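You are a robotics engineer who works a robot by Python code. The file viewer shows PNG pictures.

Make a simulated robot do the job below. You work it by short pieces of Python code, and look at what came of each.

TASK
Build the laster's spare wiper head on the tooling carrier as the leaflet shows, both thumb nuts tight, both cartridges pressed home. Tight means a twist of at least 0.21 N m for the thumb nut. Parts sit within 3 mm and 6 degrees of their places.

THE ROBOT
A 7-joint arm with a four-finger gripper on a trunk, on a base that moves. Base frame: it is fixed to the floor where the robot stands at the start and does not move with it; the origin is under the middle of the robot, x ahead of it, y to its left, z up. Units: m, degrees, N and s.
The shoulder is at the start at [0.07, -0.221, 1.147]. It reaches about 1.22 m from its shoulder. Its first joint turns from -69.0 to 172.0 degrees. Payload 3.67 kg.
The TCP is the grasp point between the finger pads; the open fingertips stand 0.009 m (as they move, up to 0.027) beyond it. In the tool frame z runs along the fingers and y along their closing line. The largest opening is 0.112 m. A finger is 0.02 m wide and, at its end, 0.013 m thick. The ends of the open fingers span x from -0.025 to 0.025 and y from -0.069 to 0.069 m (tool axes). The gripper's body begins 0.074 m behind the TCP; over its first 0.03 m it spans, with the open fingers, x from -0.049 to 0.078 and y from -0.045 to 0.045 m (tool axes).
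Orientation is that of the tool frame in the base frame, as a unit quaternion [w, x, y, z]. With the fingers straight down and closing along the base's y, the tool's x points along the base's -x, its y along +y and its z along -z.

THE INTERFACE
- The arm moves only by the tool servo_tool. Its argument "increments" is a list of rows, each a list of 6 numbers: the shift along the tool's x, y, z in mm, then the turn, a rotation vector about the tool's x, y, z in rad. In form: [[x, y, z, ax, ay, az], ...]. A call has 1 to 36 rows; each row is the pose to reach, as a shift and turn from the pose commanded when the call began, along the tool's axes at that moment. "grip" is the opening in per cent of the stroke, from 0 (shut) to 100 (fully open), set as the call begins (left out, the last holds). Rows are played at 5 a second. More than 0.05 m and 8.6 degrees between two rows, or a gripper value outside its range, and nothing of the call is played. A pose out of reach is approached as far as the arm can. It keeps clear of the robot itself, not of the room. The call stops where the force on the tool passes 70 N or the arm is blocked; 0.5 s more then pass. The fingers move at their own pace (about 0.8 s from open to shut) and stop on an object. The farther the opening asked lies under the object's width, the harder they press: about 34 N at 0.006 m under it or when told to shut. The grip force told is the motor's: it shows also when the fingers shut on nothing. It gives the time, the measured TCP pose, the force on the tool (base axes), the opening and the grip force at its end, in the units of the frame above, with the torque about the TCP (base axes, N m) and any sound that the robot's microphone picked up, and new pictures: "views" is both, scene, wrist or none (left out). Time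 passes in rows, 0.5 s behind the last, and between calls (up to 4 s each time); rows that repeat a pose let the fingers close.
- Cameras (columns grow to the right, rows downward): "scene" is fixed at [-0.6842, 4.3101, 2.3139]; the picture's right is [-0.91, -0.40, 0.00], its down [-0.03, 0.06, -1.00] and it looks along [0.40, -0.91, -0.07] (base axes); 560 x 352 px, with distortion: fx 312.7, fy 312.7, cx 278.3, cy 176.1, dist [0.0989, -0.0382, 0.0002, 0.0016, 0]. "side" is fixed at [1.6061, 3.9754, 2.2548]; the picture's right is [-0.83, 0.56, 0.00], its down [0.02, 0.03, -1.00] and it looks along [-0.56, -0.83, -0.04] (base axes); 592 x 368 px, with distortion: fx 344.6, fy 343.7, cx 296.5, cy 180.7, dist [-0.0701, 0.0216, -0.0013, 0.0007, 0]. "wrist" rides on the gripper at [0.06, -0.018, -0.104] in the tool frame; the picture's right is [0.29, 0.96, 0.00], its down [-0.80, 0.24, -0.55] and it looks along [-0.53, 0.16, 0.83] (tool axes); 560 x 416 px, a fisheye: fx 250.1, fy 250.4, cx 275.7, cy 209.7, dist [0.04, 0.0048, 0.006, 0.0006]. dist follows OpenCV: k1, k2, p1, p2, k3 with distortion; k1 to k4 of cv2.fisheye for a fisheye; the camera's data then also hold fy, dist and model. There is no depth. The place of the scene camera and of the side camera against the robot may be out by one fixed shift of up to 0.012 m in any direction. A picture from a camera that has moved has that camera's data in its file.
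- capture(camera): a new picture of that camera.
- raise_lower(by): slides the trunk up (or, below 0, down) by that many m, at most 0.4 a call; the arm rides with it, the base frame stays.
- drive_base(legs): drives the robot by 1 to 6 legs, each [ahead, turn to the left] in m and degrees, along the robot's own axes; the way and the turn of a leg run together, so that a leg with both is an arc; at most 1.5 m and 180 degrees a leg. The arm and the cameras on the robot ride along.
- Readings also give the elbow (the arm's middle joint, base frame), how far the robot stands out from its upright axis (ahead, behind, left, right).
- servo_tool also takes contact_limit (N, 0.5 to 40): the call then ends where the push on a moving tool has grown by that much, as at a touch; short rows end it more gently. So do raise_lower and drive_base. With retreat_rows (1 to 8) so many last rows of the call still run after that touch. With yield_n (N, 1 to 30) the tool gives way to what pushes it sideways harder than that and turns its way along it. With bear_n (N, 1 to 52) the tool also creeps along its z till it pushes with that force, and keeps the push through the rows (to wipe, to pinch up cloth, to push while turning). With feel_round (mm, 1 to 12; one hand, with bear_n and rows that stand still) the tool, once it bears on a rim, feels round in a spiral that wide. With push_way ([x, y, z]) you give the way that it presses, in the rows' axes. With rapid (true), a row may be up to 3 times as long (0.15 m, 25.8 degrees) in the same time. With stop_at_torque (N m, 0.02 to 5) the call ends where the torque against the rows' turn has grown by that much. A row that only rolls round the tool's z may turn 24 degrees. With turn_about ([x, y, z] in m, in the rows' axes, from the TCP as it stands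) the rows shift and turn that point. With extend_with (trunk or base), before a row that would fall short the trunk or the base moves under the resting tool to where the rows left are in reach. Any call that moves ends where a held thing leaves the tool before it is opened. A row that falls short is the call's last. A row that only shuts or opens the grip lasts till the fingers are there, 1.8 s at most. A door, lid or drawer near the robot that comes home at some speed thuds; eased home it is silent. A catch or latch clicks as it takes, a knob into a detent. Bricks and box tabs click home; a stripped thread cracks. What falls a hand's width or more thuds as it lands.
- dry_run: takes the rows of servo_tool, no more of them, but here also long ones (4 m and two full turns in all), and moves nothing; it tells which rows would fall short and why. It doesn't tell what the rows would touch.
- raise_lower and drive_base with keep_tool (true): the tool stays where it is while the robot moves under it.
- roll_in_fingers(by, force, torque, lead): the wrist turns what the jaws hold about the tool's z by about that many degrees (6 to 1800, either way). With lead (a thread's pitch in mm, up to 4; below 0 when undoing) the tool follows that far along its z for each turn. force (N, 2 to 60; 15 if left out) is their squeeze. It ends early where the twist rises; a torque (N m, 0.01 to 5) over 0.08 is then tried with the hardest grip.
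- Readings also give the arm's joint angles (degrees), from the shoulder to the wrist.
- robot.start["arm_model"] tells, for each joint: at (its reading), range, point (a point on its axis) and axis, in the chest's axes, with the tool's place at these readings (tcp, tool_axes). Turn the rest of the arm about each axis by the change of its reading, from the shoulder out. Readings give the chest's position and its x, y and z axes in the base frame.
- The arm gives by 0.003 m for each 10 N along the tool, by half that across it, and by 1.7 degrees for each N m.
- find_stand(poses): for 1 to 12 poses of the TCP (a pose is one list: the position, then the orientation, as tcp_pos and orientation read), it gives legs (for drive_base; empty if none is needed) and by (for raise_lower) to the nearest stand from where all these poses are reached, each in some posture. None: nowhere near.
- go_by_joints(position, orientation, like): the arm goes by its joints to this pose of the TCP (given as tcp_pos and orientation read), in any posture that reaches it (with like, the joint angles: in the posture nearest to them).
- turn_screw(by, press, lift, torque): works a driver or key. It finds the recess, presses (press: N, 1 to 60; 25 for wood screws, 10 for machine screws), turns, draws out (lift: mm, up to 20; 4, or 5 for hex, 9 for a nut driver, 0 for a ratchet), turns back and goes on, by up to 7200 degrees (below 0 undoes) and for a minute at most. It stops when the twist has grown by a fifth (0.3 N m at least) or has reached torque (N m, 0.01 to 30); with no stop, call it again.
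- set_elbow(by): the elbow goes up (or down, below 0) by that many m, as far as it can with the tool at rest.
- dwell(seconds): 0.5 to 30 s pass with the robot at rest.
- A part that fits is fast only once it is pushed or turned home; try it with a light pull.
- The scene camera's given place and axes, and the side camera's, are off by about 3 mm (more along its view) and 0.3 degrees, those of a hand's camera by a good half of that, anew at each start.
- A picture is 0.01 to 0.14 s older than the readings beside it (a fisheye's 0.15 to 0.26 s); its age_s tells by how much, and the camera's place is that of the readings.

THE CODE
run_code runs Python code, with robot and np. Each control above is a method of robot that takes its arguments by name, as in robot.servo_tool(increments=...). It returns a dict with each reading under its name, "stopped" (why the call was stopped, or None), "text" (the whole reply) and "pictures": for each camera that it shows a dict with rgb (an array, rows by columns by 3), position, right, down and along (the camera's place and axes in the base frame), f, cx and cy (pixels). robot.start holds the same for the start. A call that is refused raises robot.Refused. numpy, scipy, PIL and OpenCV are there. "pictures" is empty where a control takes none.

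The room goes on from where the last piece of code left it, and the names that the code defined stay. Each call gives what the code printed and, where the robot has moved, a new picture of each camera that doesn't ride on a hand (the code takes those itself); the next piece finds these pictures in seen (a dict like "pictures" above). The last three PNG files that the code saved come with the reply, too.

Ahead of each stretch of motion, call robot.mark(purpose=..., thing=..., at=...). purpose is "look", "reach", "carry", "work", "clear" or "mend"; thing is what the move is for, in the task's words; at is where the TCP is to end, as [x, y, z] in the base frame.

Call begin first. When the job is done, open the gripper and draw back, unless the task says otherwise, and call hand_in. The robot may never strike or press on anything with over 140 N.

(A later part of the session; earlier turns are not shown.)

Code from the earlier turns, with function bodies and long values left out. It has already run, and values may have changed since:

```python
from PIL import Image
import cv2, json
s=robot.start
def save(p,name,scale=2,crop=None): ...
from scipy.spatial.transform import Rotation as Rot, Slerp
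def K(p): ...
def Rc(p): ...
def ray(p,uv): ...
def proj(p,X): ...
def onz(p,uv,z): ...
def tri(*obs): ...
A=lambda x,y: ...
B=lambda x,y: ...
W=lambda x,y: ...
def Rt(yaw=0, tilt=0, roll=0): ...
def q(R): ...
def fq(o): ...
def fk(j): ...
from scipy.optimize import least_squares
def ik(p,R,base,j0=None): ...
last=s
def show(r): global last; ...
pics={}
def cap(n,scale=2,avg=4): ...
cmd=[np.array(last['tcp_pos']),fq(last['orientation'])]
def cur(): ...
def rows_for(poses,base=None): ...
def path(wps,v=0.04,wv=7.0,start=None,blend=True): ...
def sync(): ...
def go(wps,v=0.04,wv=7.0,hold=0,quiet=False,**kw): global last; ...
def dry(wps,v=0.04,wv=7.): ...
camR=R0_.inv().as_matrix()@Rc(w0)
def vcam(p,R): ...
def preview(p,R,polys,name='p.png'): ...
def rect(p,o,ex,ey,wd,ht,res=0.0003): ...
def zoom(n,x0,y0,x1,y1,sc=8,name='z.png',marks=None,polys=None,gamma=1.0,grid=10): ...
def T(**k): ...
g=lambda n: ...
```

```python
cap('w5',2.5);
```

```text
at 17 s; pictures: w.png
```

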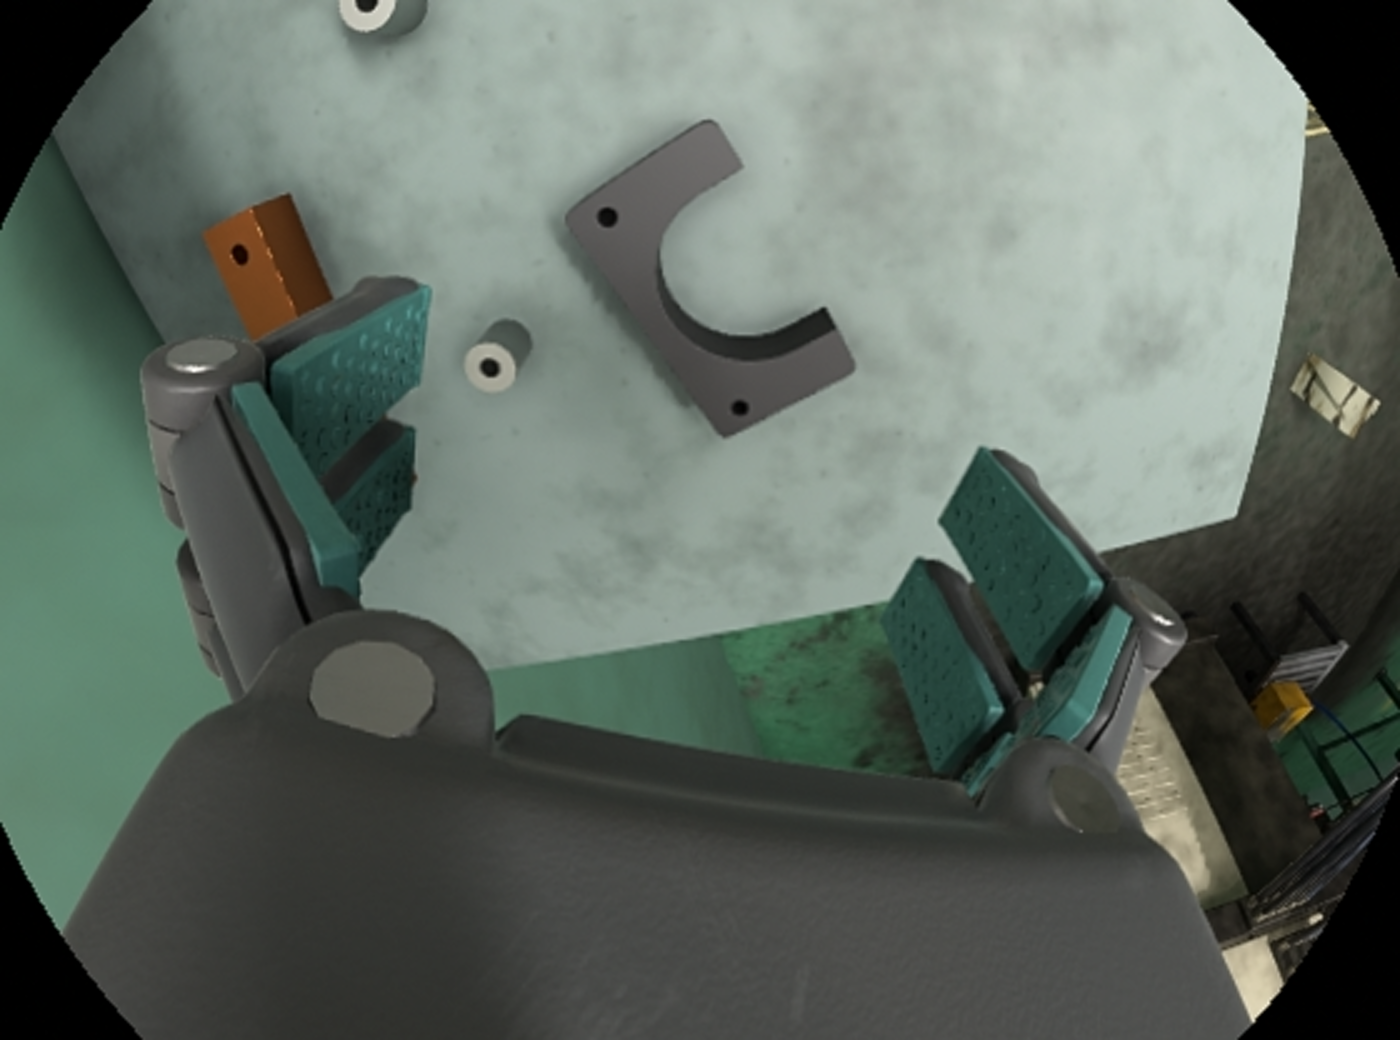

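```python
from scipy.ndimage import map_coordinates, gaussian_filter
def gray(p): return p['rgb'].astype(float).mean(2)
def blob(n,uv,r,sign=-1):
    G=gray(pics[n]);uv=np.array(uv,float)
    for _ in range(6):
        a=np.arange(-r,r+.01,.25);X,Y=np.meshgrid(a,a);rr=np.hypot(X,Y)
        V=sign*map_coordinates(G,[Y+uv[1],X+uv[0]],order=3,mode='nearest')
        bg=np.median(V[(rr>r*.8)&(rr<=r)]);fg=V[rr<r*.6].max()
        wt=np.clip(((V-bg)/(fg-bg)-.35)/.3,0,1)*(rr<r*.92)
        uv=uv+[(wt*X).sum()/wt.sum(),(wt*Y).sum()/wt.sum()]
    return uv
OBS={}
def ob(name,n,uv,r=None,sign=-1,sig=None):
    u=blob(n,uv,r,sign) if r else np.array(uv,float)
    if np.linalg.norm(u-uv)>1.2: print('moved',name,n,uv,u)
    OBS[(name,n)]=(u,sig or (0.2 if r else 0.45))
for name,d in dict(
 padB=dict(w2=(332.2,171.2,0),w3=(500.6,84.7,0)),
 padA=dict(w2=(394.8,121.4,0),w0=(296.8,268,4),w1=(209,237.2,4)),
 sp1=dict(w2=(315,199.8,0),w3=(465,123.8,3),w4=(235.4,35.7,4)),
 sp2=dict(w2=(358.7,220.4,0),w3=(508.9,153,0),w4=(339.5,58,4),w5=(195.6,146.8,6.5)),
 bandR=dict(w2=(363.4,203.9,2.5),w3=(523.8,132.3,3),w4=(316,12.8,5),w5=(242.6,86.6,7)),
 bandL=dict(w4=(395,13,5),w5=(295.6,162.8,6)),
 bar1=dict(w3=(453.4,155.4,0),w4=(276.7,85.3,4),w5=(95.5,101.5,6.5)),
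 bar4=dict(w2=(347,237.3,0),w3=(486.1,173.4,0),w4=(347.8,103.3,4)),
 bar2=dict(w2=(327.7,229.3,0),w3=(467,162.3,0),w4=(304.3,91.5,4)),
 tabFL=dict(w2=(521.7,166,0),w1=(343,280,0)),
 tabRL=dict(w3=(497,189.5,0),w4=(411.5,137.5,0)),
 postR=dict(w2=(233.2,33,0),w0=(183.5,222.2,0)),postL=dict(w2=(306.2,66,0),w0=(229.8,242,0)),
 pinL=dict(w2=(277.5,108.2,0),w0=(214.3,266,0)),studL=dict(w2=(274.7,143.6,0),w3=(463,32.5,0)),
 pinR=dict(w2=(218.6,83.6,0)),studR=dict(w2=(194.3,113,0)),
 cRL=dict(w2=(298,136.8,0),w0=(232.5,280,0)),cFL=dict(w2=(353.2,64.3,0),w0=(261.7,237,0),w1=(178.5,189.3,0)),
 wLh=dict(w2=(113,15.8,5),w1=(41,117.2,3.5)),nutL=dict(w2=(107.7,66.3,3.5),w1=(29.5,147.3,3)),nutR=dict(w2=(81,67.5,3.5),w1=(12.3,139,3)),
 leafBL=dict(w2=(284,174.2,0),w3=(428.3,88,0),w4=(179,15.5,0)),
 leafBR=dict(w2=(106.6,110,0),w3=(170.7,23.8,0)),
).items():
    for n,v in d.items(): ob(name,n,v[:2],v[2])
for n in pics:
    if 'tcp' not in pics[n]: pics[n]['tcp']=np.array(s['tcp_pos']);pics[n]['ori']=s['orientation']
CAL=np.zeros(10);DP={};PT={}
def corr(p,cal=None,dp=None):
    cal=CAL if cal is None else cal
    c=dict(p);M=Rc(p);Rtool=M@camR.T
    pos=p['position']+Rtool@cal[3:6]*1e-3;M=M@Rot.from_rotvec(np.radians(cal[:3])).as_matrix()
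    if dp is not None: pos=pos+dp[3:]*1e-3;M=Rot.from_rotvec(np.radians(dp[:3])).as_matrix()@M
    c['position']=pos;c['right'],c['down'],c['along']=M.T
    c['f']=p['f']*(1+cal[6]/100);c['fy']=p['fy']*(1+cal[6]/100);c['cx']=p['cx']+cal[7];c['cy']=p['cy']+cal[8];c['dist']=p['dist']+np.array([cal[9]/100,0,0,0])
    return c
def C(n): return corr(pics[n],CAL,DP.get(n))
def BA(sr=0.1,st=0.7,pc=(.25,.25,.25,2,2,2,.5,1,1,.5),verbose=True):
    global CAL
    from collections import Counter
    cnt=Counter(a for a,_ in OBS);names=[a for a in cnt if cnt[a]>1];ims=sorted({n for a,n in OBS if a in names})
    X0=[tri(*[(pics[n],OBS[(b,n)][0]) for b,n in OBS if b==a])[0]*1000 for a in names]
    by={n:[a for a in names if (a,n) in OBS] for n in ims}
    ix={n:[names.index(a) for a in by[n]] for n in ims};U={n:np.array([OBS[(a,n)][0] for a in by[n]]) for n in ims};SG={n:np.array([OBS[(a,n)][1] for a in by[n]]) for n in ims}
    def f(x):
        cal=x[:10];dp=x[10:10+6*len(ims)].reshape(-1,6);X=x[10+6*len(ims):].reshape(-1,3)/1000
        out=[((np.atleast_2d(proj(corr(pics[n],cal,dp[i]),X[ix[n]]))-U[n])/SG[n][:,None]).ravel() for i,n in enumerate(ims)]
        return np.concatenate(out+[cal/np.array(pc),(dp/np.array([sr]*3+[st]*3)).ravel()])
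    r=least_squares(f,np.r_[CAL,np.zeros(6*len(ims)),np.ravel(X0)],loss='soft_l1',f_scale=2,x_scale='jac',max_nfev=30,diff_step=None)
    x=r.x;CAL=x[:10];sd=np.sqrt(np.diag(np.linalg.inv(r.jac.T@r.jac)))
    for i,n in enumerate(ims): DP[n]=x[10+6*i:16+6*i]
    o=10+6*len(ims)
    for i,a in enumerate(names): PT[a]=x[o+3*i:o+3*i+3]/1000
    print('cost',r.cost*2,'dof',len(r.fun)-len(x));print('CAL',CAL.round(2),'+-',sd[:10].round(2))
    if verbose:
        for n in ims: print(n,DP[n].round(2),'rms',np.sqrt(((np.atleast_2d(proj(C(n),[PT[a] for a in by[n]]))-U[n])**2).mean()).round(2))
        for i,a in enumerate(names):
            if not a.startswith('_'): print(a,PT[a],sd[o+3*i:o+3*i+3].round(1))
BA()
for n in pics:
    p=pics[n];R=fq(p['ori']);print(n,R.inv().apply(p['position']-p['tcp']),np.degrees(Rot.from_matrix(R.inv().as_matrix()@Rc(p)@camR.T).as_rotvec()))
```

```text
moved wLh w1 (41, 117.2) [ 39.5187 117.0425]
cost 48.99215572957843 dof 44
CAL [ 0.08  0.02  0.07  0.59  0.31  1.    0.16 -0.67  0.03  0.01] +- [0.16 0.17 0.11 1.35 1.31 1.71 0.3  0.84 0.77 0.23]
w0 [ 0.02  0.01  0.   -0.05  0.07 -0.06] rms 0.3
w1 [-0.13 -0.07  0.02  0.17 -0.03  0.34] rms 0.89
w2 [ 0.12  0.23  0.05 -0.66  0.32 -0.34] rms 0.16
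w3 [ 0.01 -0.05 -0.02  0.43 -0.02 -0.08] rms 0.13
w4 [-0.05 -0.08  0.   -0.03 -0.2   0.47] rms 0.07
w5 [-0.01  0.02 -0.    0.1  -0.15 -0.32] rms 0.03
padB [0.9942 0.3401 0.8772] [2.5 2.5 3.3]
padA [0.8374 0.39   0.8745] [2.2 1.9 3.8]
sp1 [1.1026 0.342  0.8778] [1.2 1.6 2. ]
sp2 [1.1466 0.4833 0.8781] [1.5 1.5 2.3]
bandR [1.0731 0.4569 0.8778] [1.2 1.5 2.2]
bandL [1.0661 0.548  0.8792] [1.3 1.4 2.3]
bar1 [1.2098 0.38   0.8796] [1.8 1.7 2.4]
bar4 [1.2451 0.498  0.8806] [2.4 1.6 2.6]
bar2 [1.2228 0.425  0.8802] [1.9 1.7 2.4]
tabFL [0.8115 0.765  0.8476] [3.  5.5 5.3]
tabRL [1.3728 0.6446 0.85  ] [4.5 2.6 3.6]
postR [0.7706 0.115  0.8836] [2.6 1.9 5.2]
postL [0.7927 0.2206 0.8845] [2.8 1.7 5.2]
pinL [0.8711 0.1987 0.892 ] [5.  1.7 6.5]
studL [0.8935 0.2068 0.9486] [1.7 1.7 2.6]
cRL [0.947  0.2517 0.8584] [7.1 2.1 8. ]
cFL [0.7788 0.2877 0.8562] [2.1 1.8 4.3]
wLh [ 0.7717 -0.0842  0.8606] [3.2 4.8 6.6]
nutL [ 0.8704 -0.1209  0.8549] [6.2 7.2 8.8]
nutR [ 0.8778 -0.1883  0.854 ] [7.1 9.7 9.9]
leafBL [1.0665 0.2544 0.8541] [1.3 1.7 2.1]
leafBR [ 0.9686 -0.1444  0.8668] [6.6 7.2 8.6]
w1 [ 0.0602 -0.0196 -0.1038] [-0.0772 -0.2942  0.0305]
w2 [ 0.0602 -0.0178 -0.1029] [ 0.0646 -0.3709 -0.0923]
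w3 [ 0.0581 -0.0201 -0.1032] [-0.0822 -0.1012  0.0566]
w0 [ 0.0583 -0.0203 -0.1051] [0. 0. 0.]
w3b [ 0.0581 -0.0201 -0.1032] [-0.0822 -0.1012  0.0566]
w4 [ 0.0589 -0.0205 -0.1021] [ 0.0681 -0.0975  0.0995]
w5 [ 0.0603 -0.0176 -0.104 ] [-0.0885 -0.0818  0.0824]
at 17 s; pictures: none, as the robot has not moved
```

```python
def top(c,ctr,z,half=0.07,yaw=0,res=None,name='t.png',marks=None,polys=None,gamma=1,grid=0.01):
    # top view: picture up = local x (yaw), picture left = local y; grid in mm from ctr
    c=C(c) if isinstance(c,str) else c
    res=res or half/500
    a=np.radians(yaw);ax=np.array([np.cos(a),np.sin(a),0]);ay=np.array([-np.sin(a),np.cos(a),0]);o=np.array([ctr[0],ctr[1],z])
    im=rect(c,o+half*ax+half*ay,-ay,-ax,2*half,2*half,res)
    if gamma!=1: im=(255*(im/255.)**gamma).astype(np.uint8)
    f=lambda X:np.stack([(half-(np.array(X)-o)@ay)/res,(half-(np.array(X)-o)@ax)/res],-1)
    k=int(half/grid+1e-6)
    for i in range(-k,k+1):
        u=int(round((half-i*grid)/res))
        cv2.putText(im,str(round(i*grid*1000)),(u-10,14),0,.42,(255,0,0),1);cv2.putText(im,str(round(i*grid*1000)),(2,u+4),0,.42,(255,0,0),1)
        for j in range(-k,k+1): cv2.circle(im,(u,int(round((half-j*grid)/res))),2 if i==0 or j==0 else 1,(255,40,40),-1)
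    for X in (marks if marks is not None else []): cv2.drawMarker(im,tuple(f(X).round().astype(int)),(0,255,255),0,13,1)
    for po in polys or []: cv2.polylines(im,[(f(po)*16).round().astype(np.int32)],False,(255,0,255),1,cv2.LINE_AA,4)
    if name: Image.fromarray(im).save(name)
    return im
d=PT['bandL']-PT['bandR'];yb=np.degrees(np.arctan2(d[1],d[0]))-90;cb=(PT['bandL']+PT['bandR'])/2;print(yb,cb,np.linalg.norm(d))
top('w5',cb,.878,.07,yb);
```

```text
4.371971146176165 [1.0696 0.5024 0.8785] 0.09139676266017834
at 17 s; pictures: t.png
```

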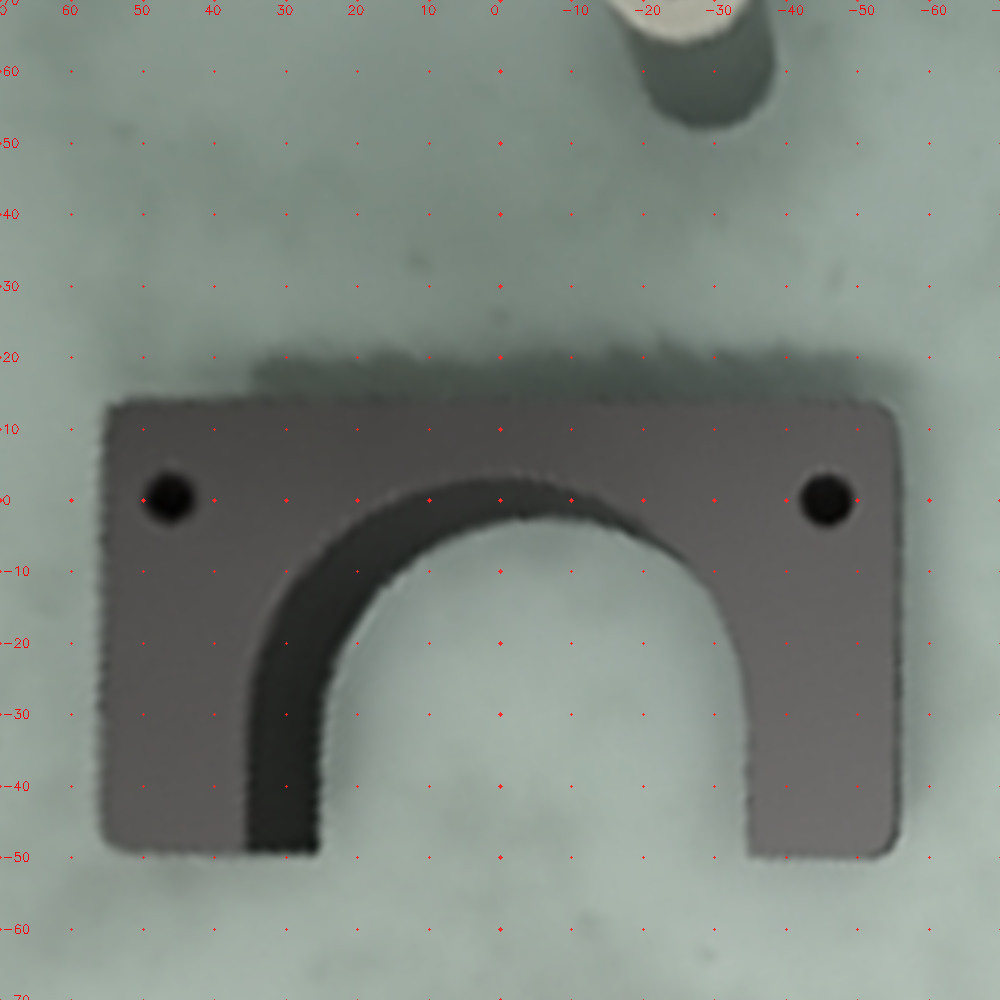

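```python
def loc(o,yaw,x,y,z):
    a=np.radians(yaw);return np.array([o[0]+x*np.cos(a)-y*np.sin(a),o[1]+x*np.sin(a)+y*np.cos(a),z])
go([(loc(cb,yb,.004,0,.925),Rt(yb+90))],grip=38);
```

```text
time: 19.1
tcp_pos: [1.0737, 0.5012, 0.9242]
orientation: [0.002, 0.733, -0.68, 0.0]
ft_force: [-0.3, 0.2, -0.6]
torque: [-0.03, -0.04, -0.01]
grip_width: 0.0427
grip_force: 0.0
joint angles: [117.5, 24.8, 46.5, 87.8, -60.7, -63.2, -39.3]
joints allow a turn about the tool's z of: [260.0, -140.0]
robot x, y, heading: [0.2278, 0.4993, 8.9]
chest position: [0.2295, 0.4951, 1.1452]
err mm [ 0.1 -1.5 -0.8] deg [-0.17  0.16 -0.08]
at 19 s; pictures: scene, side
```

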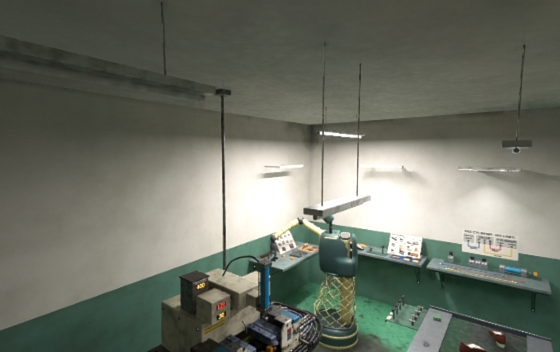

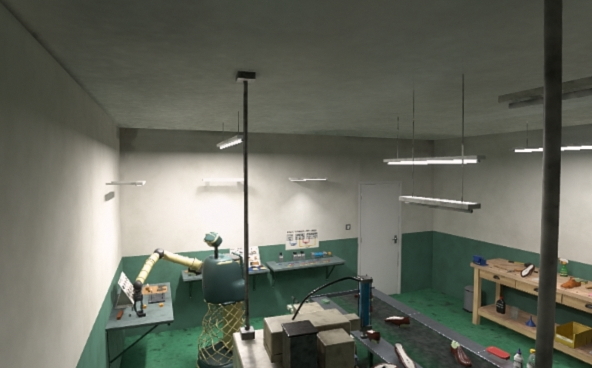

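```python
cap('w6',2.5);print(proj(C('w6'),[PT[a] for a in('bandR','bandL','sp2','bar4','bar1')]))
```

```text
[[304.4479 100.8677]
 [262.6677 224.2392]
 [173.6591 102.8416]
 [ 47.4887  93.631 ]
 [124.4823 -85.8529]]
at 19 s; pictures: w.png
```

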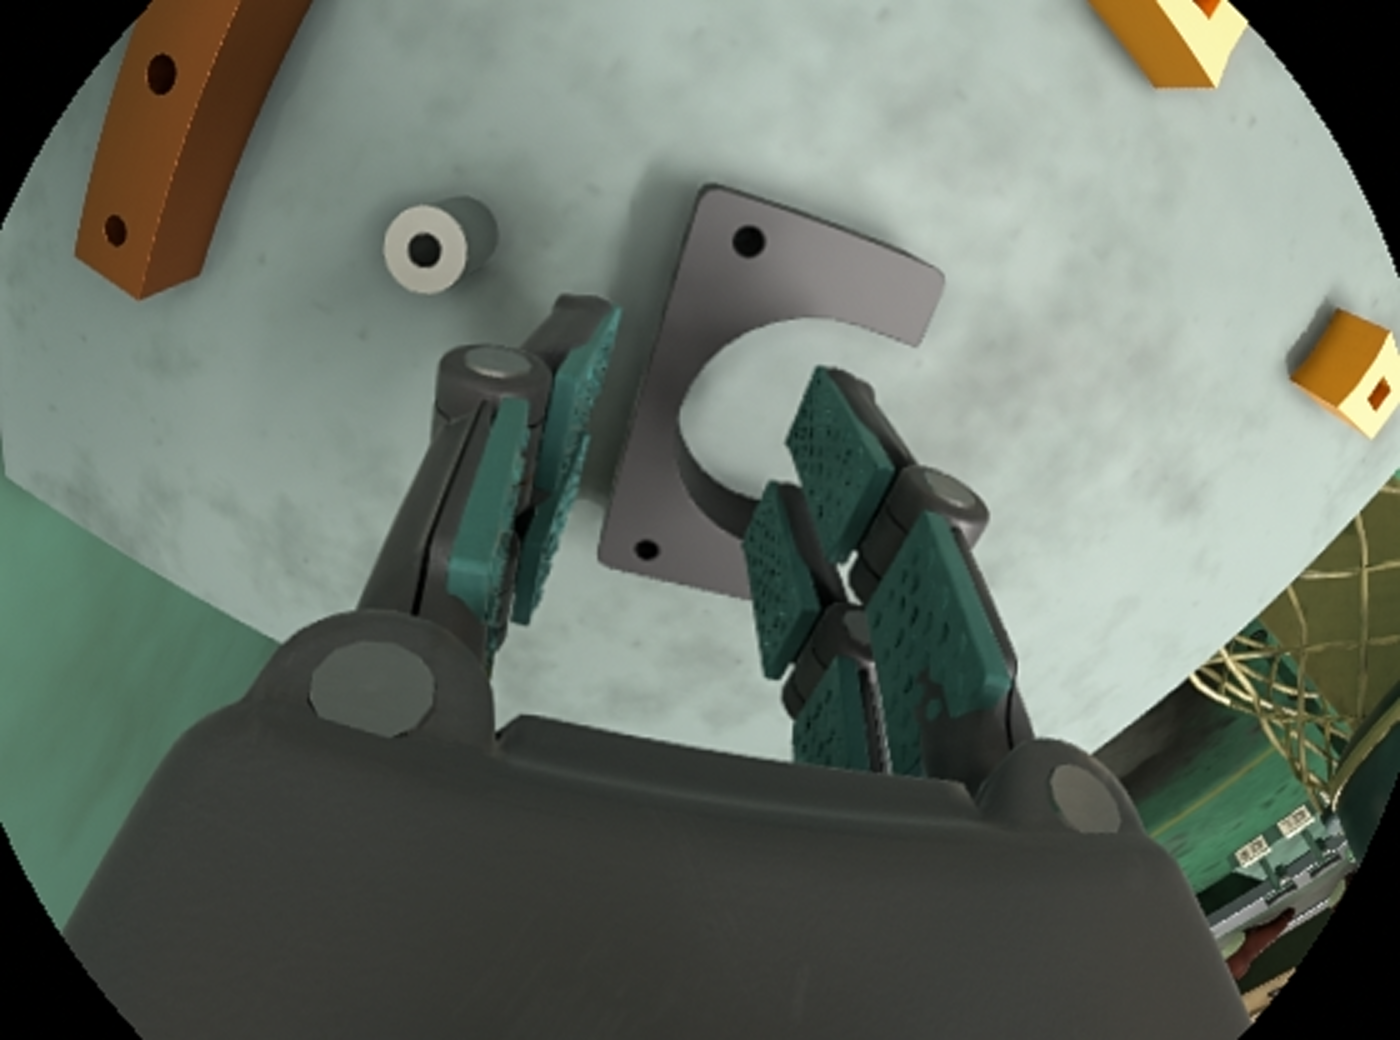

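```python
k=lambda x,y:((x+.5)/2.5-.5,(y+.5)/2.5-.5)
ob('bandR','w6',k(749,241),10);ob('bandL','w6',k(647,549),8);ob('sp2','w6',k(424,250),11);ob('bar4','w6',k(115,230),10);ob('bar3','w6',k(161,73),12);ob('padA','w6',k(1379,395))
ob('bar3','w4',(321.7,95.7),4);ob('bar3','w3',(474.6,166.8));ob('bar3','w2',(335.5,232.5))
p=pics['w6'];R=fq(p['ori']);print(R.inv().apply(p['position']-p['tcp']),np.degrees(Rot.from_matrix(R.inv().as_matrix()@Rc(p)@camR.T).as_rotvec()))
BA()
camTs=[];camRs=[]
for n,p in pics.items():
    if n=='w3b':continue
    R=fq(p['ori']);camTs.append(R.inv().apply(p['position']-p['tcp']));camRs.append(R.inv().as_matrix()@Rc(p))
camT=np.mean(camTs,0);camR=Rot.from_matrix(camRs).mean().as_matrix();print(camT,camR)
def repose(p,wc=0):
    if 'raw' not in p: p['raw']={a:p[a] for a in('position','right','down','along')}
    R=fq(p['ori']);pos=p['tcp']+R.apply(camT);M=R.as_matrix()@camR
    p['position']=(1-wc)*pos+wc*p['raw']['position'];M=Rot.from_matrix([M,Rc(p['raw'])]).mean([1-wc,wc]).as_matrix()
    p['right'],p['down'],p['along']=M.T
for p in pics.values(): repose(p)
BA()
```

```text
[ 0.0606 -0.0197 -0.1035] [-0.0946 -0.1297 -0.022 ]
cost 66.10851541459068 dof 59
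CAL [-0.   -0.06  0.07 -0.59  0.99 -0.17  0.19 -0.53  0.41 -0.  ] +- [0.15 0.16 0.1  1.11 0.92 1.51 0.27 0.79 0.72 0.2 ]
w0 [ 0.03  0.01  0.01 -0.09  0.13 -0.06] rms 0.32
w1 [-0.17 -0.05  0.    0.22 -0.28  0.17] rms 0.86
w2 [ 0.1   0.31  0.04 -0.9   0.37 -0.22] rms 0.15
w3 [-0.04 -0.03 -0.03  0.46 -0.2  -0.35] rms 0.15
w4 [-0.02 -0.08  0.11  0.04  0.3   0.51] rms 0.08
w5 [-0.05 -0.04  0.01  1.1  -0.53 -0.86] rms 0.08
w6 [ 0.05  0.05 -0.13 -0.84  0.18  0.81] rms 0.05
padB [0.9957 0.3402 0.8772] [2.5 2.1 3.2]
padA [0.8367 0.3889 0.8777] [1.  1.  1.9]
sp1 [1.1045 0.3421 0.8778] [1.  1.1 1.8]
sp2 [1.1492 0.4842 0.8776] [1.1 1.  1.9]
bandR [1.0752 0.4574 0.8773] [0.9 0.9 1.8]
bandL [1.0686 0.5495 0.8775] [0.9 0.9 1.9]
bar1 [1.2127 0.3801 0.8794] [1.5 1.2 2.1]
bar4 [1.2481 0.4989 0.8802] [1.8 1.1 2.1]
bar2 [1.2259 0.4255 0.8798] [1.7 1.1 2.1]
tabFL [0.8117 0.7623 0.8498] [2.8 4.8 4.6]
tabRL [1.3786 0.6472 0.8482] [4.2 2.3 3.1]
postR [0.7698 0.1156 0.8873] [2.3 1.5 4.5]
postL [0.792  0.2204 0.888 ] [2.5 1.2 4.4]
pinL [0.8697 0.1986 0.8957] [4.5 1.2 5.7]
studL [0.8942 0.2069 0.9494] [1.5 1.2 2.5]
cRL [0.9449 0.2511 0.8623] [6.5 1.7 7. ]
cFL [0.7784 0.2872 0.8593] [1.8 1.2 3.4]
wLh [ 0.7704 -0.0819  0.8651] [2.9 4.4 6. ]
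nutL [ 0.8677 -0.1177  0.8603] [5.6 6.8 8.1]
nutR [ 0.8748 -0.1843  0.8597] [6.6 9.1 9.2]
leafBL [1.068  0.2542 0.8543] [1.2 1.2 1.9]
leafBR [ 0.9696 -0.146   0.8669] [6.5 7.1 8.5]
bar3 [1.2354 0.4542 0.8793] [1.8 1.1 2.1]
[ 0.0595 -0.0194 -0.1035] [[ 0.2881 -0.797  -0.5309]
 [ 0.9576  0.2402  0.1591]
 [ 0.0007 -0.5542  0.8324]]
cost 52.94342883817281 dof 59
CAL [-0.08 -0.09  0.04  0.42  0.95  1.74  0.16 -0.34  0.37 -0.  ] +- [0.14 0.16 0.09 1.06 0.9  1.58 0.27 0.78 0.72 0.2 ]
w0 [-0.01  0.02 -0.03 -0.13 -0.13 -0.07] rms 0.3
w1 [-0.11 -0.08  0.    0.26 -0.13  0.36] rms 0.85
w2 [ 0.1   0.27  0.13 -0.74  0.8  -0.41] rms 0.12
w3 [-0.03 -0.07 -0.04  0.48 -0.33 -0.13] rms 0.13
w4 [-0.05 -0.04  0.02  0.04 -0.28  0.25] rms 0.06
w5 [ 0.02  0.02  0.02  0.07  0.26 -0.55] rms 0.06
w6 [ 0.02  0.   -0.09 -0.03 -0.1   0.54] rms 0.04
padB [0.996  0.3398 0.8752] [2.5 2.2 3.2]
padA [0.8374 0.389  0.8749] [1.  1.  1.9]
sp1 [1.1052 0.3418 0.8757] [0.9 1.1 1.8]
sp2 [1.1504 0.4843 0.8752] [1.  0.9 1.9]
bandR [1.0761 0.4575 0.8748] [0.8 0.9 1.8]
bandL [1.0694 0.5499 0.8748] [0.8 0.9 1.8]
bar1 [1.2137 0.3801 0.8774] [1.5 1.1 2.1]
bar4 [1.2499 0.4992 0.8777] [1.7 1.1 2.1]
bar2 [1.2273 0.4254 0.8775] [1.7 1.1 2.1]
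tabFL [0.8111 0.7614 0.8491] [2.7 4.7 4.5]
tabRL [1.3814 0.6482 0.8453] [4.1 2.3 3.1]
postR [0.7702 0.1147 0.8841] [2.3 1.5 4.5]
postL [0.7926 0.22   0.8847] [2.4 1.2 4.4]
pinL [0.8701 0.198  0.8932] [4.3 1.2 5.5]
studL [0.8936 0.2061 0.9485] [1.6 1.2 2.5]
cRL [0.9442 0.2504 0.8613] [6.2 1.6 6.8]
cFL [0.7786 0.287  0.8567] [1.7 1.2 3.4]
wLh [ 0.7699 -0.0819  0.8639] [2.9 4.3 5.8]
nutL [ 0.8661 -0.1165  0.8603] [5.5 6.6 7.8]
nutR [ 0.8726 -0.1821  0.8603] [6.5 8.8 8.9]
leafBL [1.0685 0.2537 0.8524] [1.2 1.2 2. ]
leafBR [ 0.9726 -0.1498  0.8612] [6.8 7.5 8.9]
bar3 [1.2369 0.4542 0.8769] [1.7 1.  2.1]
at 19 s; pictures: none, as the robot has not moved
```

```python
zoom('w6',195,105,375,280,7,'a.png');zoom('w5',340,170,450,315,8,'b.png');zoom('w5',95,100,185,240,8,'c.png');
```

```text
at 19 s; pictures: a.png, b.png, c.png
```

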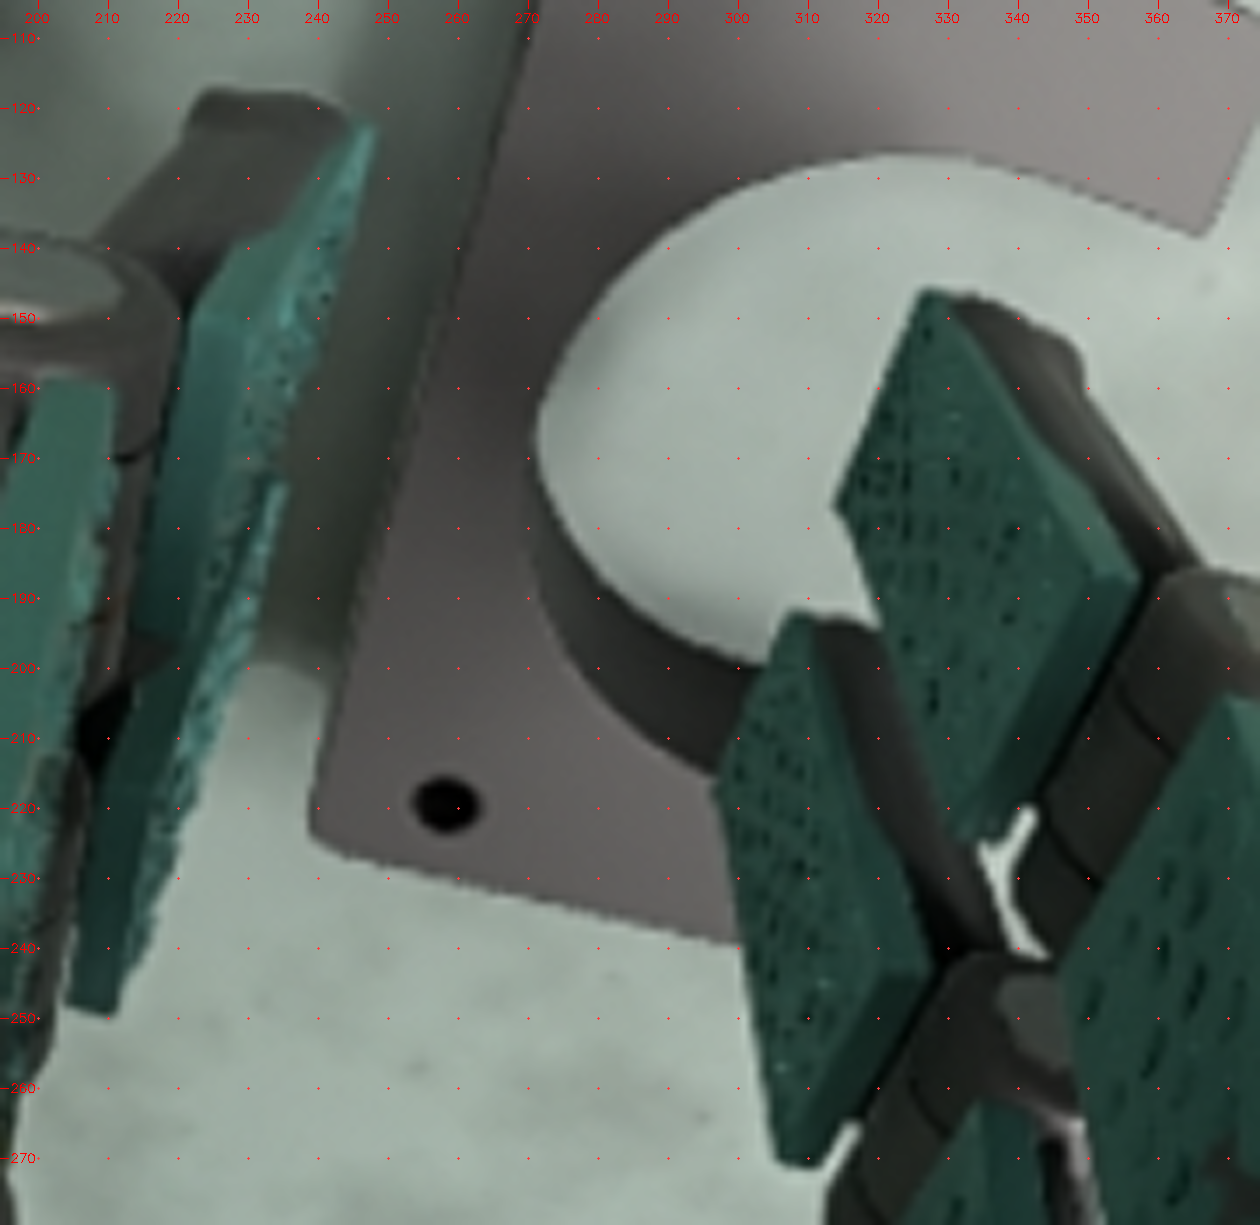

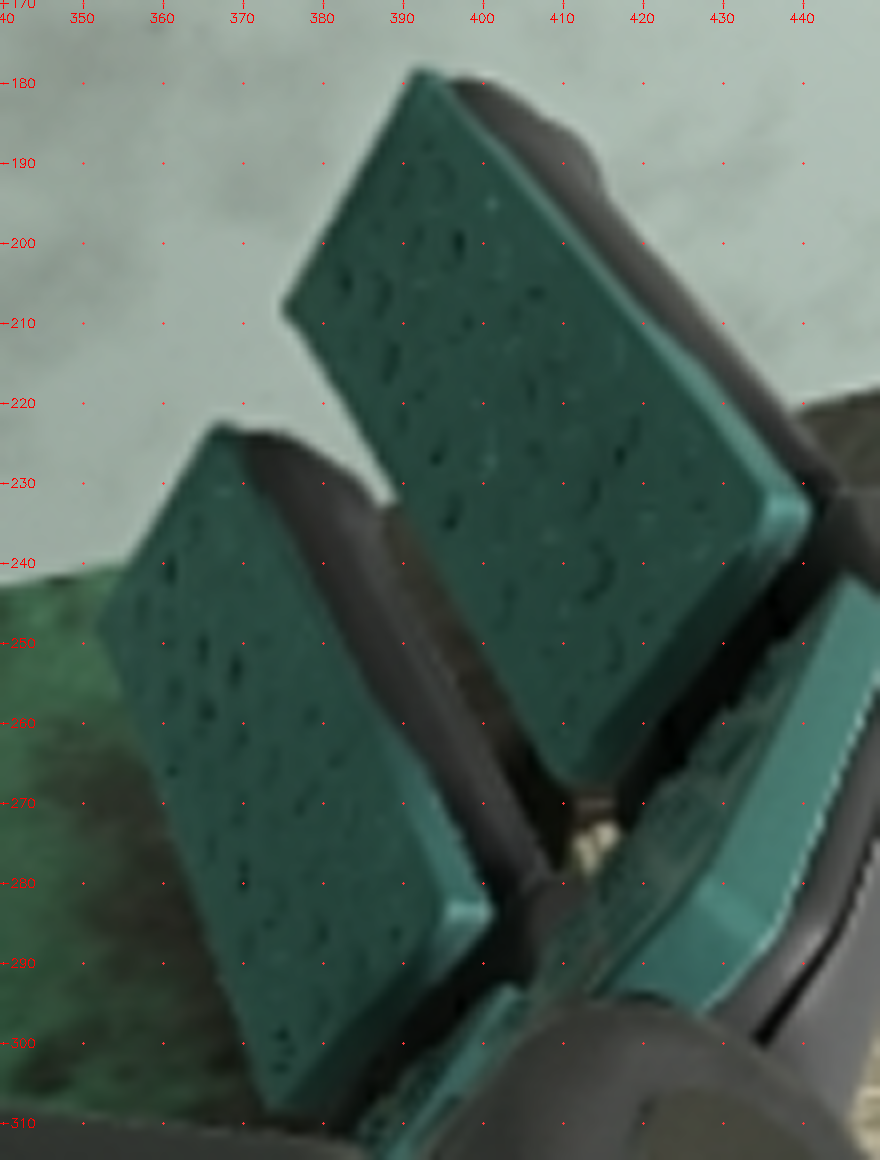

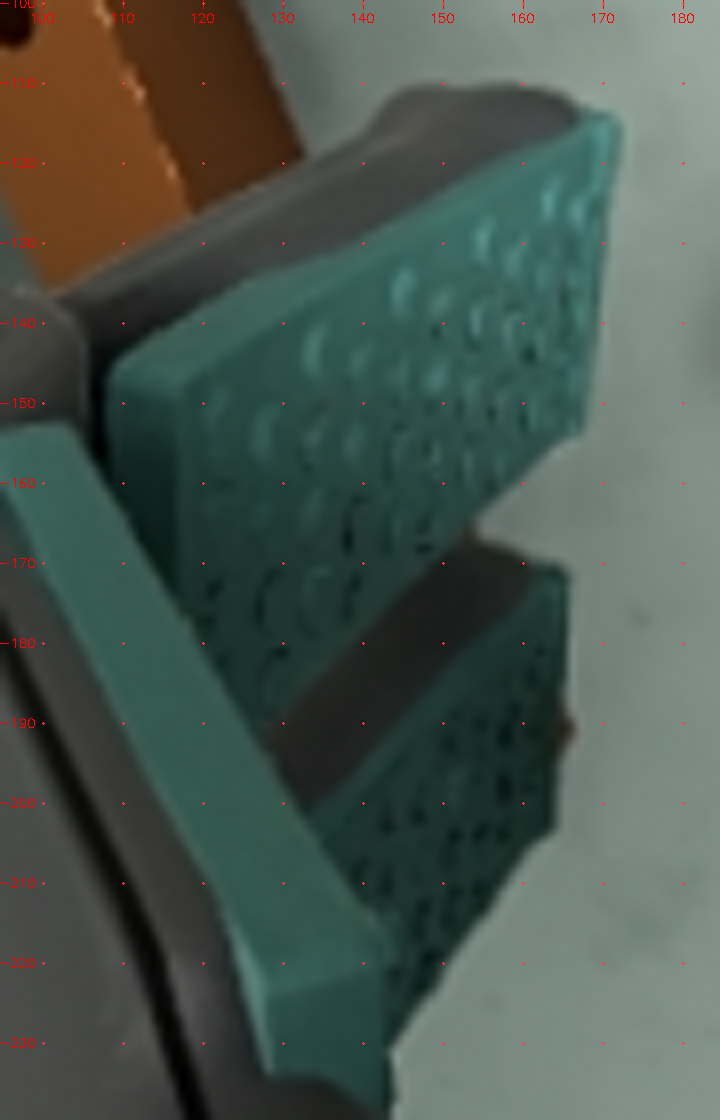

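```python
def toolcam(cal=None): return corr(vcam([0,0,0],Rot.identity()),cal)
FO=[((.025,1),(391.6,177.6)),((.005,1),(374.6,208.2)),((-.005,1),(366.2,222.2)),((-.025,1),(351.4,247.6)),((.025,-1),(172.7,114.2)),((.005,-1),(167.5,153.5)),((-.005,-1),(166,170.8)),((-.025,-1),(164.2,203.3))]
FH=[((.025,1),(326.4,145.5)),((.005,1),(313.6,176.6)),((-.005,1),(307.5,191.5)),((-.025,1),(296.3,218)),((.025,-1),(248.5,122.6)),((-.005,-1),(235.7,173.5))]
def ff(x,out=False):
    c=toolcam(np.r_[CAL[:3],x[:3],CAL[6:]]);o=[]
    for F,hw,z in((FO,x[3],x[4]),(FH,x[5],x[6])):
        for (fx,sg),uv in F:
            xx=np.sign(fx)*(x[7] if abs(fx)>.01 else x[8])
            o+=list(proj(c,np.array([xx,sg*hw,z])/1000)-uv)
    return np.r_[np.array(o)/.3,(x[3]-55.95)/.15,(x[5]-21.35)/.2,(x[7]-25)/.3,(x[4]-9)/.5]
r=least_squares(ff,[0,0,0,56,9,21.3,25,25,5]);print(r.x.round(2),r.fun.round(1),np.sqrt(np.diag(np.linalg.inv(r.jac.T@r.jac))).round(2))
```

```text
[-0.88  2.41  2.48 55.96  9.   21.39 26.04 24.85  5.03] [ 0.5  0.3  0.2  0.3  0.6  0.8 -1.1 -0.1 -1.2  0.   1.1 -1.   0.9  1.2
  0.3 -1.4 -0.2 -0.1 -0.5  1.4 -0.6  0.9 -0.3  0.7  0.1 -0.6  0.1 -2.4
  0.1  0.2 -0.5 -0. ] [0.17 0.07 0.58 0.14 0.5  0.09 0.55 0.09 0.07]
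at 19 s; pictures: none, as the robot has not moved
```

```python
LOOSE={'w1':2.5,'w2':4,'w3':2,'w4':2}
EXTRA=[]  # (name, fn(PTdict)->residuals)
FX=np.array([56,9,21.3,26,25,5.])
def fres(cal,x):
    c=toolcam(cal);X=[];U=[]
    for F,hw,z in((FO,x[0],x[1]),(FH,x[2],x[3])):
        for (fx,sg),uv in F: X.append([np.sign(fx)*(x[4] if abs(fx)>.01 else x[5]),sg*hw,z]);U.append(uv)
    return np.r_[(proj(c,np.array(X)/1000)-U).ravel()/.35,(x[0]-55.95)/.15,(x[2]-21.35)/.2,(x[4]-25)/.3,(x[1]-9)/.5]
def BA(sr=0.08,st=0.3,pc=(.2,.2,.2,2,2,2,.3,.7,.7,.3),verbose=True,only=None):
    global CAL,FX
    from collections import Counter
    cnt=Counter(a for a,_ in OBS);names=[a for a in cnt if cnt[a]>1];ims=sorted({n for a,n in OBS if a in names},key=lambda n:list(pics).index(n))
    X0=[PT[a]*1000 if a in PT else tri(*[(C(n),OBS[(b,n)][0]) for b,n in OBS if b==a])[0]*1000 for a in names]
    by={n:[a for a in names if (a,n) in OBS] for n in ims}
    ix={n:[names.index(a) for a in by[n]] for n in ims};U={n:np.array([OBS[(a,n)][0] for a in by[n]]) for n in ims};SG={n:np.array([OBS[(a,n)][1] for a in by[n]]) for n in ims}
    o=16+6*len(ims);ps=np.array([np.array([sr]*3+[st]*3)*LOOSE.get(n,1) for n in ims])
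    x=np.r_[CAL,FX,np.ravel([DP.get(n,np.zeros(6)) for n in ims]),np.ravel(X0)]
    def fim(x,i,n): return ((np.atleast_2d(proj(corr(pics[n],x[:10],x[16+6*i:22+6*i]),x[o:].reshape(-1,3)[ix[n]]/1000))-U[n])/SG[n][:,None]).ravel()
    def fex(x):
        D=dict(zip(names,x[o:].reshape(-1,3)));return np.concatenate([[]]+[np.ravel(e(D)) for e in EXTRA])
    def f(x): return np.concatenate([fim(x,i,n) for i,n in enumerate(ims)]+[fres(x[:10],x[10:16]),fex(x),x[:10]/np.array(pc),x[16:o]/ps.ravel()])
    def J(x):
        blocks=[]
        def num(fn,cols):
            f0=fn(x);Jb=np.zeros((len(f0),len(x)))
            for c in cols: y=x.copy();y[c]+=1e-4;Jb[:,c]=(fn(y)-f0)/1e-4
            return Jb,f0
        for i,n in enumerate(ims):
            Jb,f0=num(lambda y:fim(y,i,n),list(range(10))+list(range(16+6*i,22+6*i)))
            for d in range(3):
                y=x.copy();y[o+d::3]+=1e-4;df=(fim(y,i,n)-f0)/1e-4
                for m,j in enumerate(ix[n]): Jb[2*m:2*m+2,o+3*j+d]=df[2*m:2*m+2]
            blocks.append(Jb)
        blocks.append(num(lambda y:fres(y[:10],y[10:16]),range(16))[0]);blocks.append(num(fex,range(o,len(x)))[0])
        I=np.eye(len(x));blocks+= [I[:10]/np.array(pc)[:,None],I[16:o]/ps.ravel()[:,None]]
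        return np.vstack(blocks)
    r=least_squares(f,x,jac=J,loss='soft_l1',f_scale=2,x_scale='jac',max_nfev=15)
    x=r.x;CAL=x[:10];FX=x[10:16];sd=np.sqrt(np.diag(np.linalg.inv(r.jac.T@r.jac)))
    for i,n in enumerate(ims): DP[n]=x[16+6*i:22+6*i]
    for i,a in enumerate(names): PT[a]=x[o+3*i:o+3*i+3]/1000
    print('cost',round(r.cost*2),'dof',len(r.fun)-len(x));print('CAL',CAL.round(2),'+-',sd[:10].round(2))
    if verbose:
        for n in (ims if only is None else ims[-3:]): print(n,DP[n].round(2),'rms',np.sqrt(((np.atleast_2d(proj(C(n),[PT[a] for a in by[n]]))-U[n])**2).mean()).round(2))
        for i,a in enumerate(names):
            if not a.startswith('_') and (only is None or a.startswith(tuple(only))): print(a,PT[a],sd[o+3*i:o+3*i+3].round(1))
BA()
```

```text
cost 65 dof 85
CAL [ 0.01  0.01  0.11 -0.99  2.35  1.97  0.02 -0.04  0.32 -0.08] +- [0.12 0.13 0.06 0.33 0.25 0.64 0.21 0.56 0.55 0.17]
w1 [-0.18 -0.19  0.1   0.23 -0.02  0.24] rms 0.79
w2 [ 0.14  0.39  0.15 -0.6   0.66  0.06] rms 0.12
w3 [-0.07 -0.02 -0.03  0.2  -0.13 -0.29] rms 0.15
w0 [ 0.01  0.   -0.01 -0.02 -0.01  0.01] rms 0.29
w4 [-0.15  0.07  0.02 -0.49 -0.21 -0.11] rms 0.07
w5 [-0.03  0.08  0.03 -0.13 -0.03 -0.34] rms 0.1
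w6 [ 0.07 -0.03 -0.09  0.22  0.09  0.42] rms 0.06
padB [0.9957 0.3414 0.8756] [2.4 2.  2.8]
padA [0.8374 0.3903 0.8759] [0.9 0.6 0.9]
sp1 [1.1043 0.343  0.8764] [0.6 0.5 0.9]
sp2 [1.1488 0.4852 0.8762] [0.5 0.4 1. ]
bandR [1.0751 0.4586 0.8757] [0.3 0.3 0.8]
bandL [1.0685 0.5507 0.8754] [0.4 0.5 0.9]
bar1 [1.2125 0.3812 0.8779] [1.1 0.6 1.4]
bar4 [1.2483 0.5001 0.8782] [1.4 0.6 1.4]
bar2 [1.2259 0.4265 0.878 ] [1.4 0.6 1.3]
tabFL [0.8089 0.7596 0.8531] [2.6 4.7 4. ]
tabRL [1.3781 0.6484 0.8462] [3.8 2.1 2.6]
postR [0.77   0.1164 0.8852] [2.4 1.3 4. ]
postL [0.7924 0.2216 0.8857] [2.4 0.8 4. ]
pinL [0.8697 0.1996 0.8941] [4.3 0.8 5.2]
studL [0.894  0.2077 0.9487] [1.4 0.9 2.1]
cRL [0.9428 0.2518 0.8629] [6.1 1.3 6.4]
cFL [0.7781 0.2884 0.8585] [1.7 0.9 3. ]
wLh [ 0.7674 -0.0761  0.87  ] [3.2 5.  6.5]
nutL [ 0.86   -0.1074  0.8693] [6.3 7.6 8.8]
nutR [ 0.8653 -0.1701  0.8707] [ 7.3 10.3 10. ]
leafBL [1.0675 0.255  0.8532] [0.9 0.7 1.2]
leafBR [ 0.9751 -0.1514  0.8577] [ 7.9  8.7 10.3]
bar3 [1.2353 0.4553 0.8775] [1.4 0.5 1.5]
at 19 s; pictures: none, as the robot has not moved
```

```python
def path(wps,v=0.04,wv=7.0,start=None):
    p0,R0=start or cmd
    ps=[np.array(p0)]+[np.array(p,float) for p,_ in wps];Rs=[R0]
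    for _,R in wps: Rs.append(R if R is not None else Rs[-1])
    d=[max(np.linalg.norm(ps[i+1]-ps[i])/v,np.degrees((Rs[i].inv()*Rs[i+1]).magnitude())/wv,1e-3) for i in range(len(wps))]
    c=np.r_[0,np.cumsum(d)];T=c[-1]
    if T<0.12: wts=np.array([1.])
    elif T<0.6: wts=np.array([1,.3])
    else: wts=np.r_[.55,np.ones(max(0,int(np.ceil(T-1.25)))),.6,.1]
    u=np.minimum(np.cumsum(wts)/wts.sum()*T,T)
    sl=Slerp(c,Rot.concatenate(Rs));ps=np.array(ps)
    return [(np.array([np.interp(x,c,ps[:,k]) for k in range(3)]),sl(x)) for x in u]
def grip(g,n=1):
    r=robot.servo_tool(increments=[[0.]*6]*n,grip=g);show(r);return r
def show(r):
    global last; last=r
    print('\n'.join(l for l in r['text'].split('\n') if not l.startswith(('chest','stands out','trunk travel','elbow','robot x','joints allow'))).replace('\n','; '))
def yawof(a,b): d=np.array(a)-b;return np.degrees(np.arctan2(d[1],d[0]))
sync()
yb=yawof(PT['bandL'],PT['bandR'])-90;cb=(PT['bandL']+PT['bandR'])/2
r=go([(loc(cb,yb,.004,0,.886),Rt(yb+90))],v=.02)
if not r['stopped']: grip(0)
```

```text
time: 20.2; tcp_pos: [1.0769, 0.5059, 0.886]; orientation: [0.001, 0.732, -0.681, 0.001]; ft_force: [-1.0, 0.1, 0.4]; torque: [-0.01, 0.01, 0.0]; grip_width: 0.0427; grip_force: 0.0; joint angles: [115.2, 23.6, 45.1, 87.1, -61.4, -60.4, -38.8]
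err mm [1.1 1.  0. ] deg [-0.16 -0.01  0.02]
time: 21.0; tcp_pos: [1.0758, 0.5062, 0.8863]; orientation: [0.001, 0.732, -0.681, 0.0]; ft_force: [-0.9, -0.1, 1.4]; mean force: [0.12, 0.2, 0.17]; torque: [0.06, 0.02, -0.03]; grip_width: 0.0219; grip_force: 33.8; joint angles: [115.2, 23.6, 45.1, 87.2, -61.4, -60.3, -38.9]
at 21 s; pictures: scene, side
```

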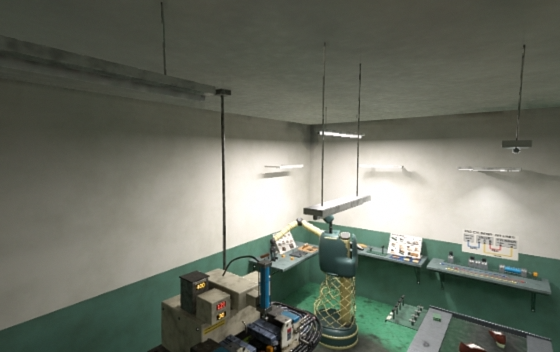

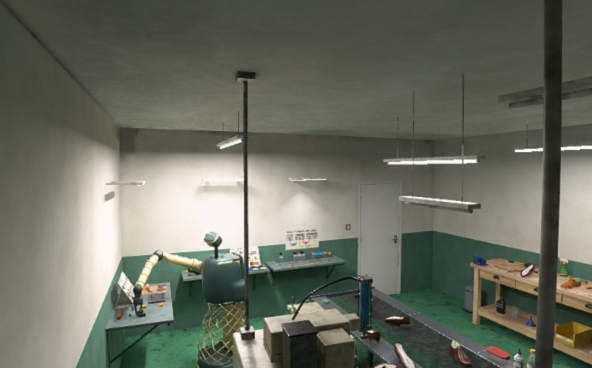

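```python
cap0=cap
def cap(n,scale=2.5,avg=4):
    p=cap0(n,scale,avg);repose(p);return p
cap('w7');
```

```text
at 21 s; pictures: w.png
```

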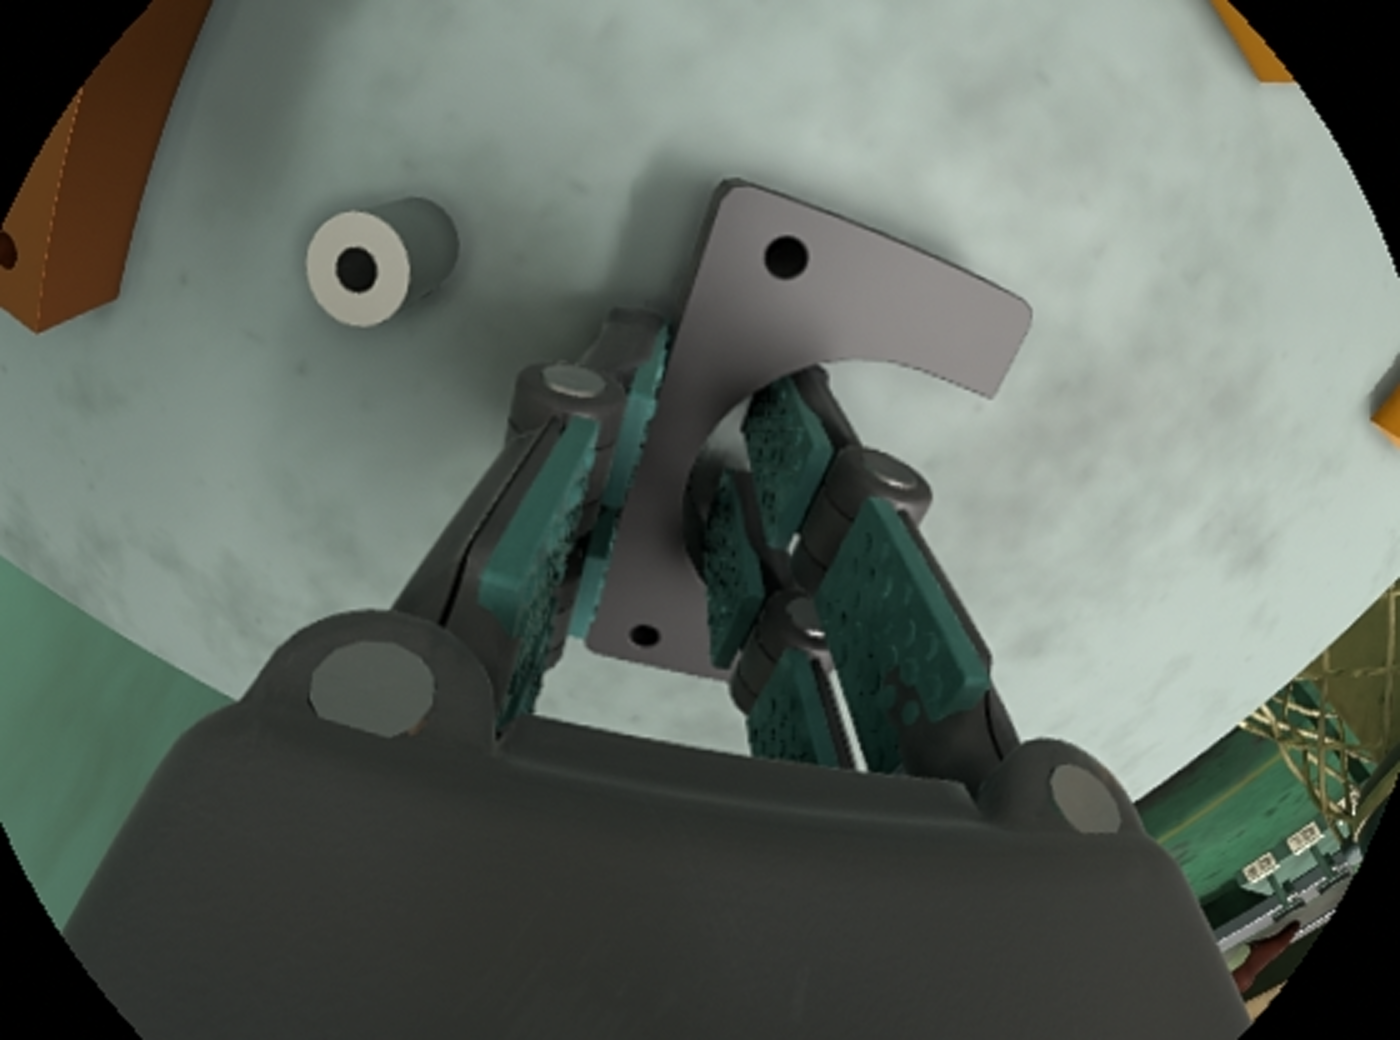

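```python
ob('sp2','w7',k(356,269),14)
robot.mark(purpose='carry',thing='toe band onto the carrier pins',at=[0.865,0.154,0.90])
go([([1.07,.495,.94],None),([1.03,.44,.985],Rt(90)),([0.905,0.27,1.01],Rt(82))]);
```

```text
time: 24.3; tcp_pos: [0.9037, 0.271, 1.0079]; orientation: [0.001, -0.657, 0.754, 0.0]; ft_force: [0.0, 0.3, -1.2]; torque: [-0.02, -0.04, 0.01]; grip_width: 0.0219; grip_force: 33.6; joint angles: [143.3, 53.1, 33.0, 118.3, -67.9, -68.8, -27.5]
err mm [-1.3  1.  -2.1] deg [ 0.08 -0.09  0.13]
at 24 s; pictures: scene, side
```

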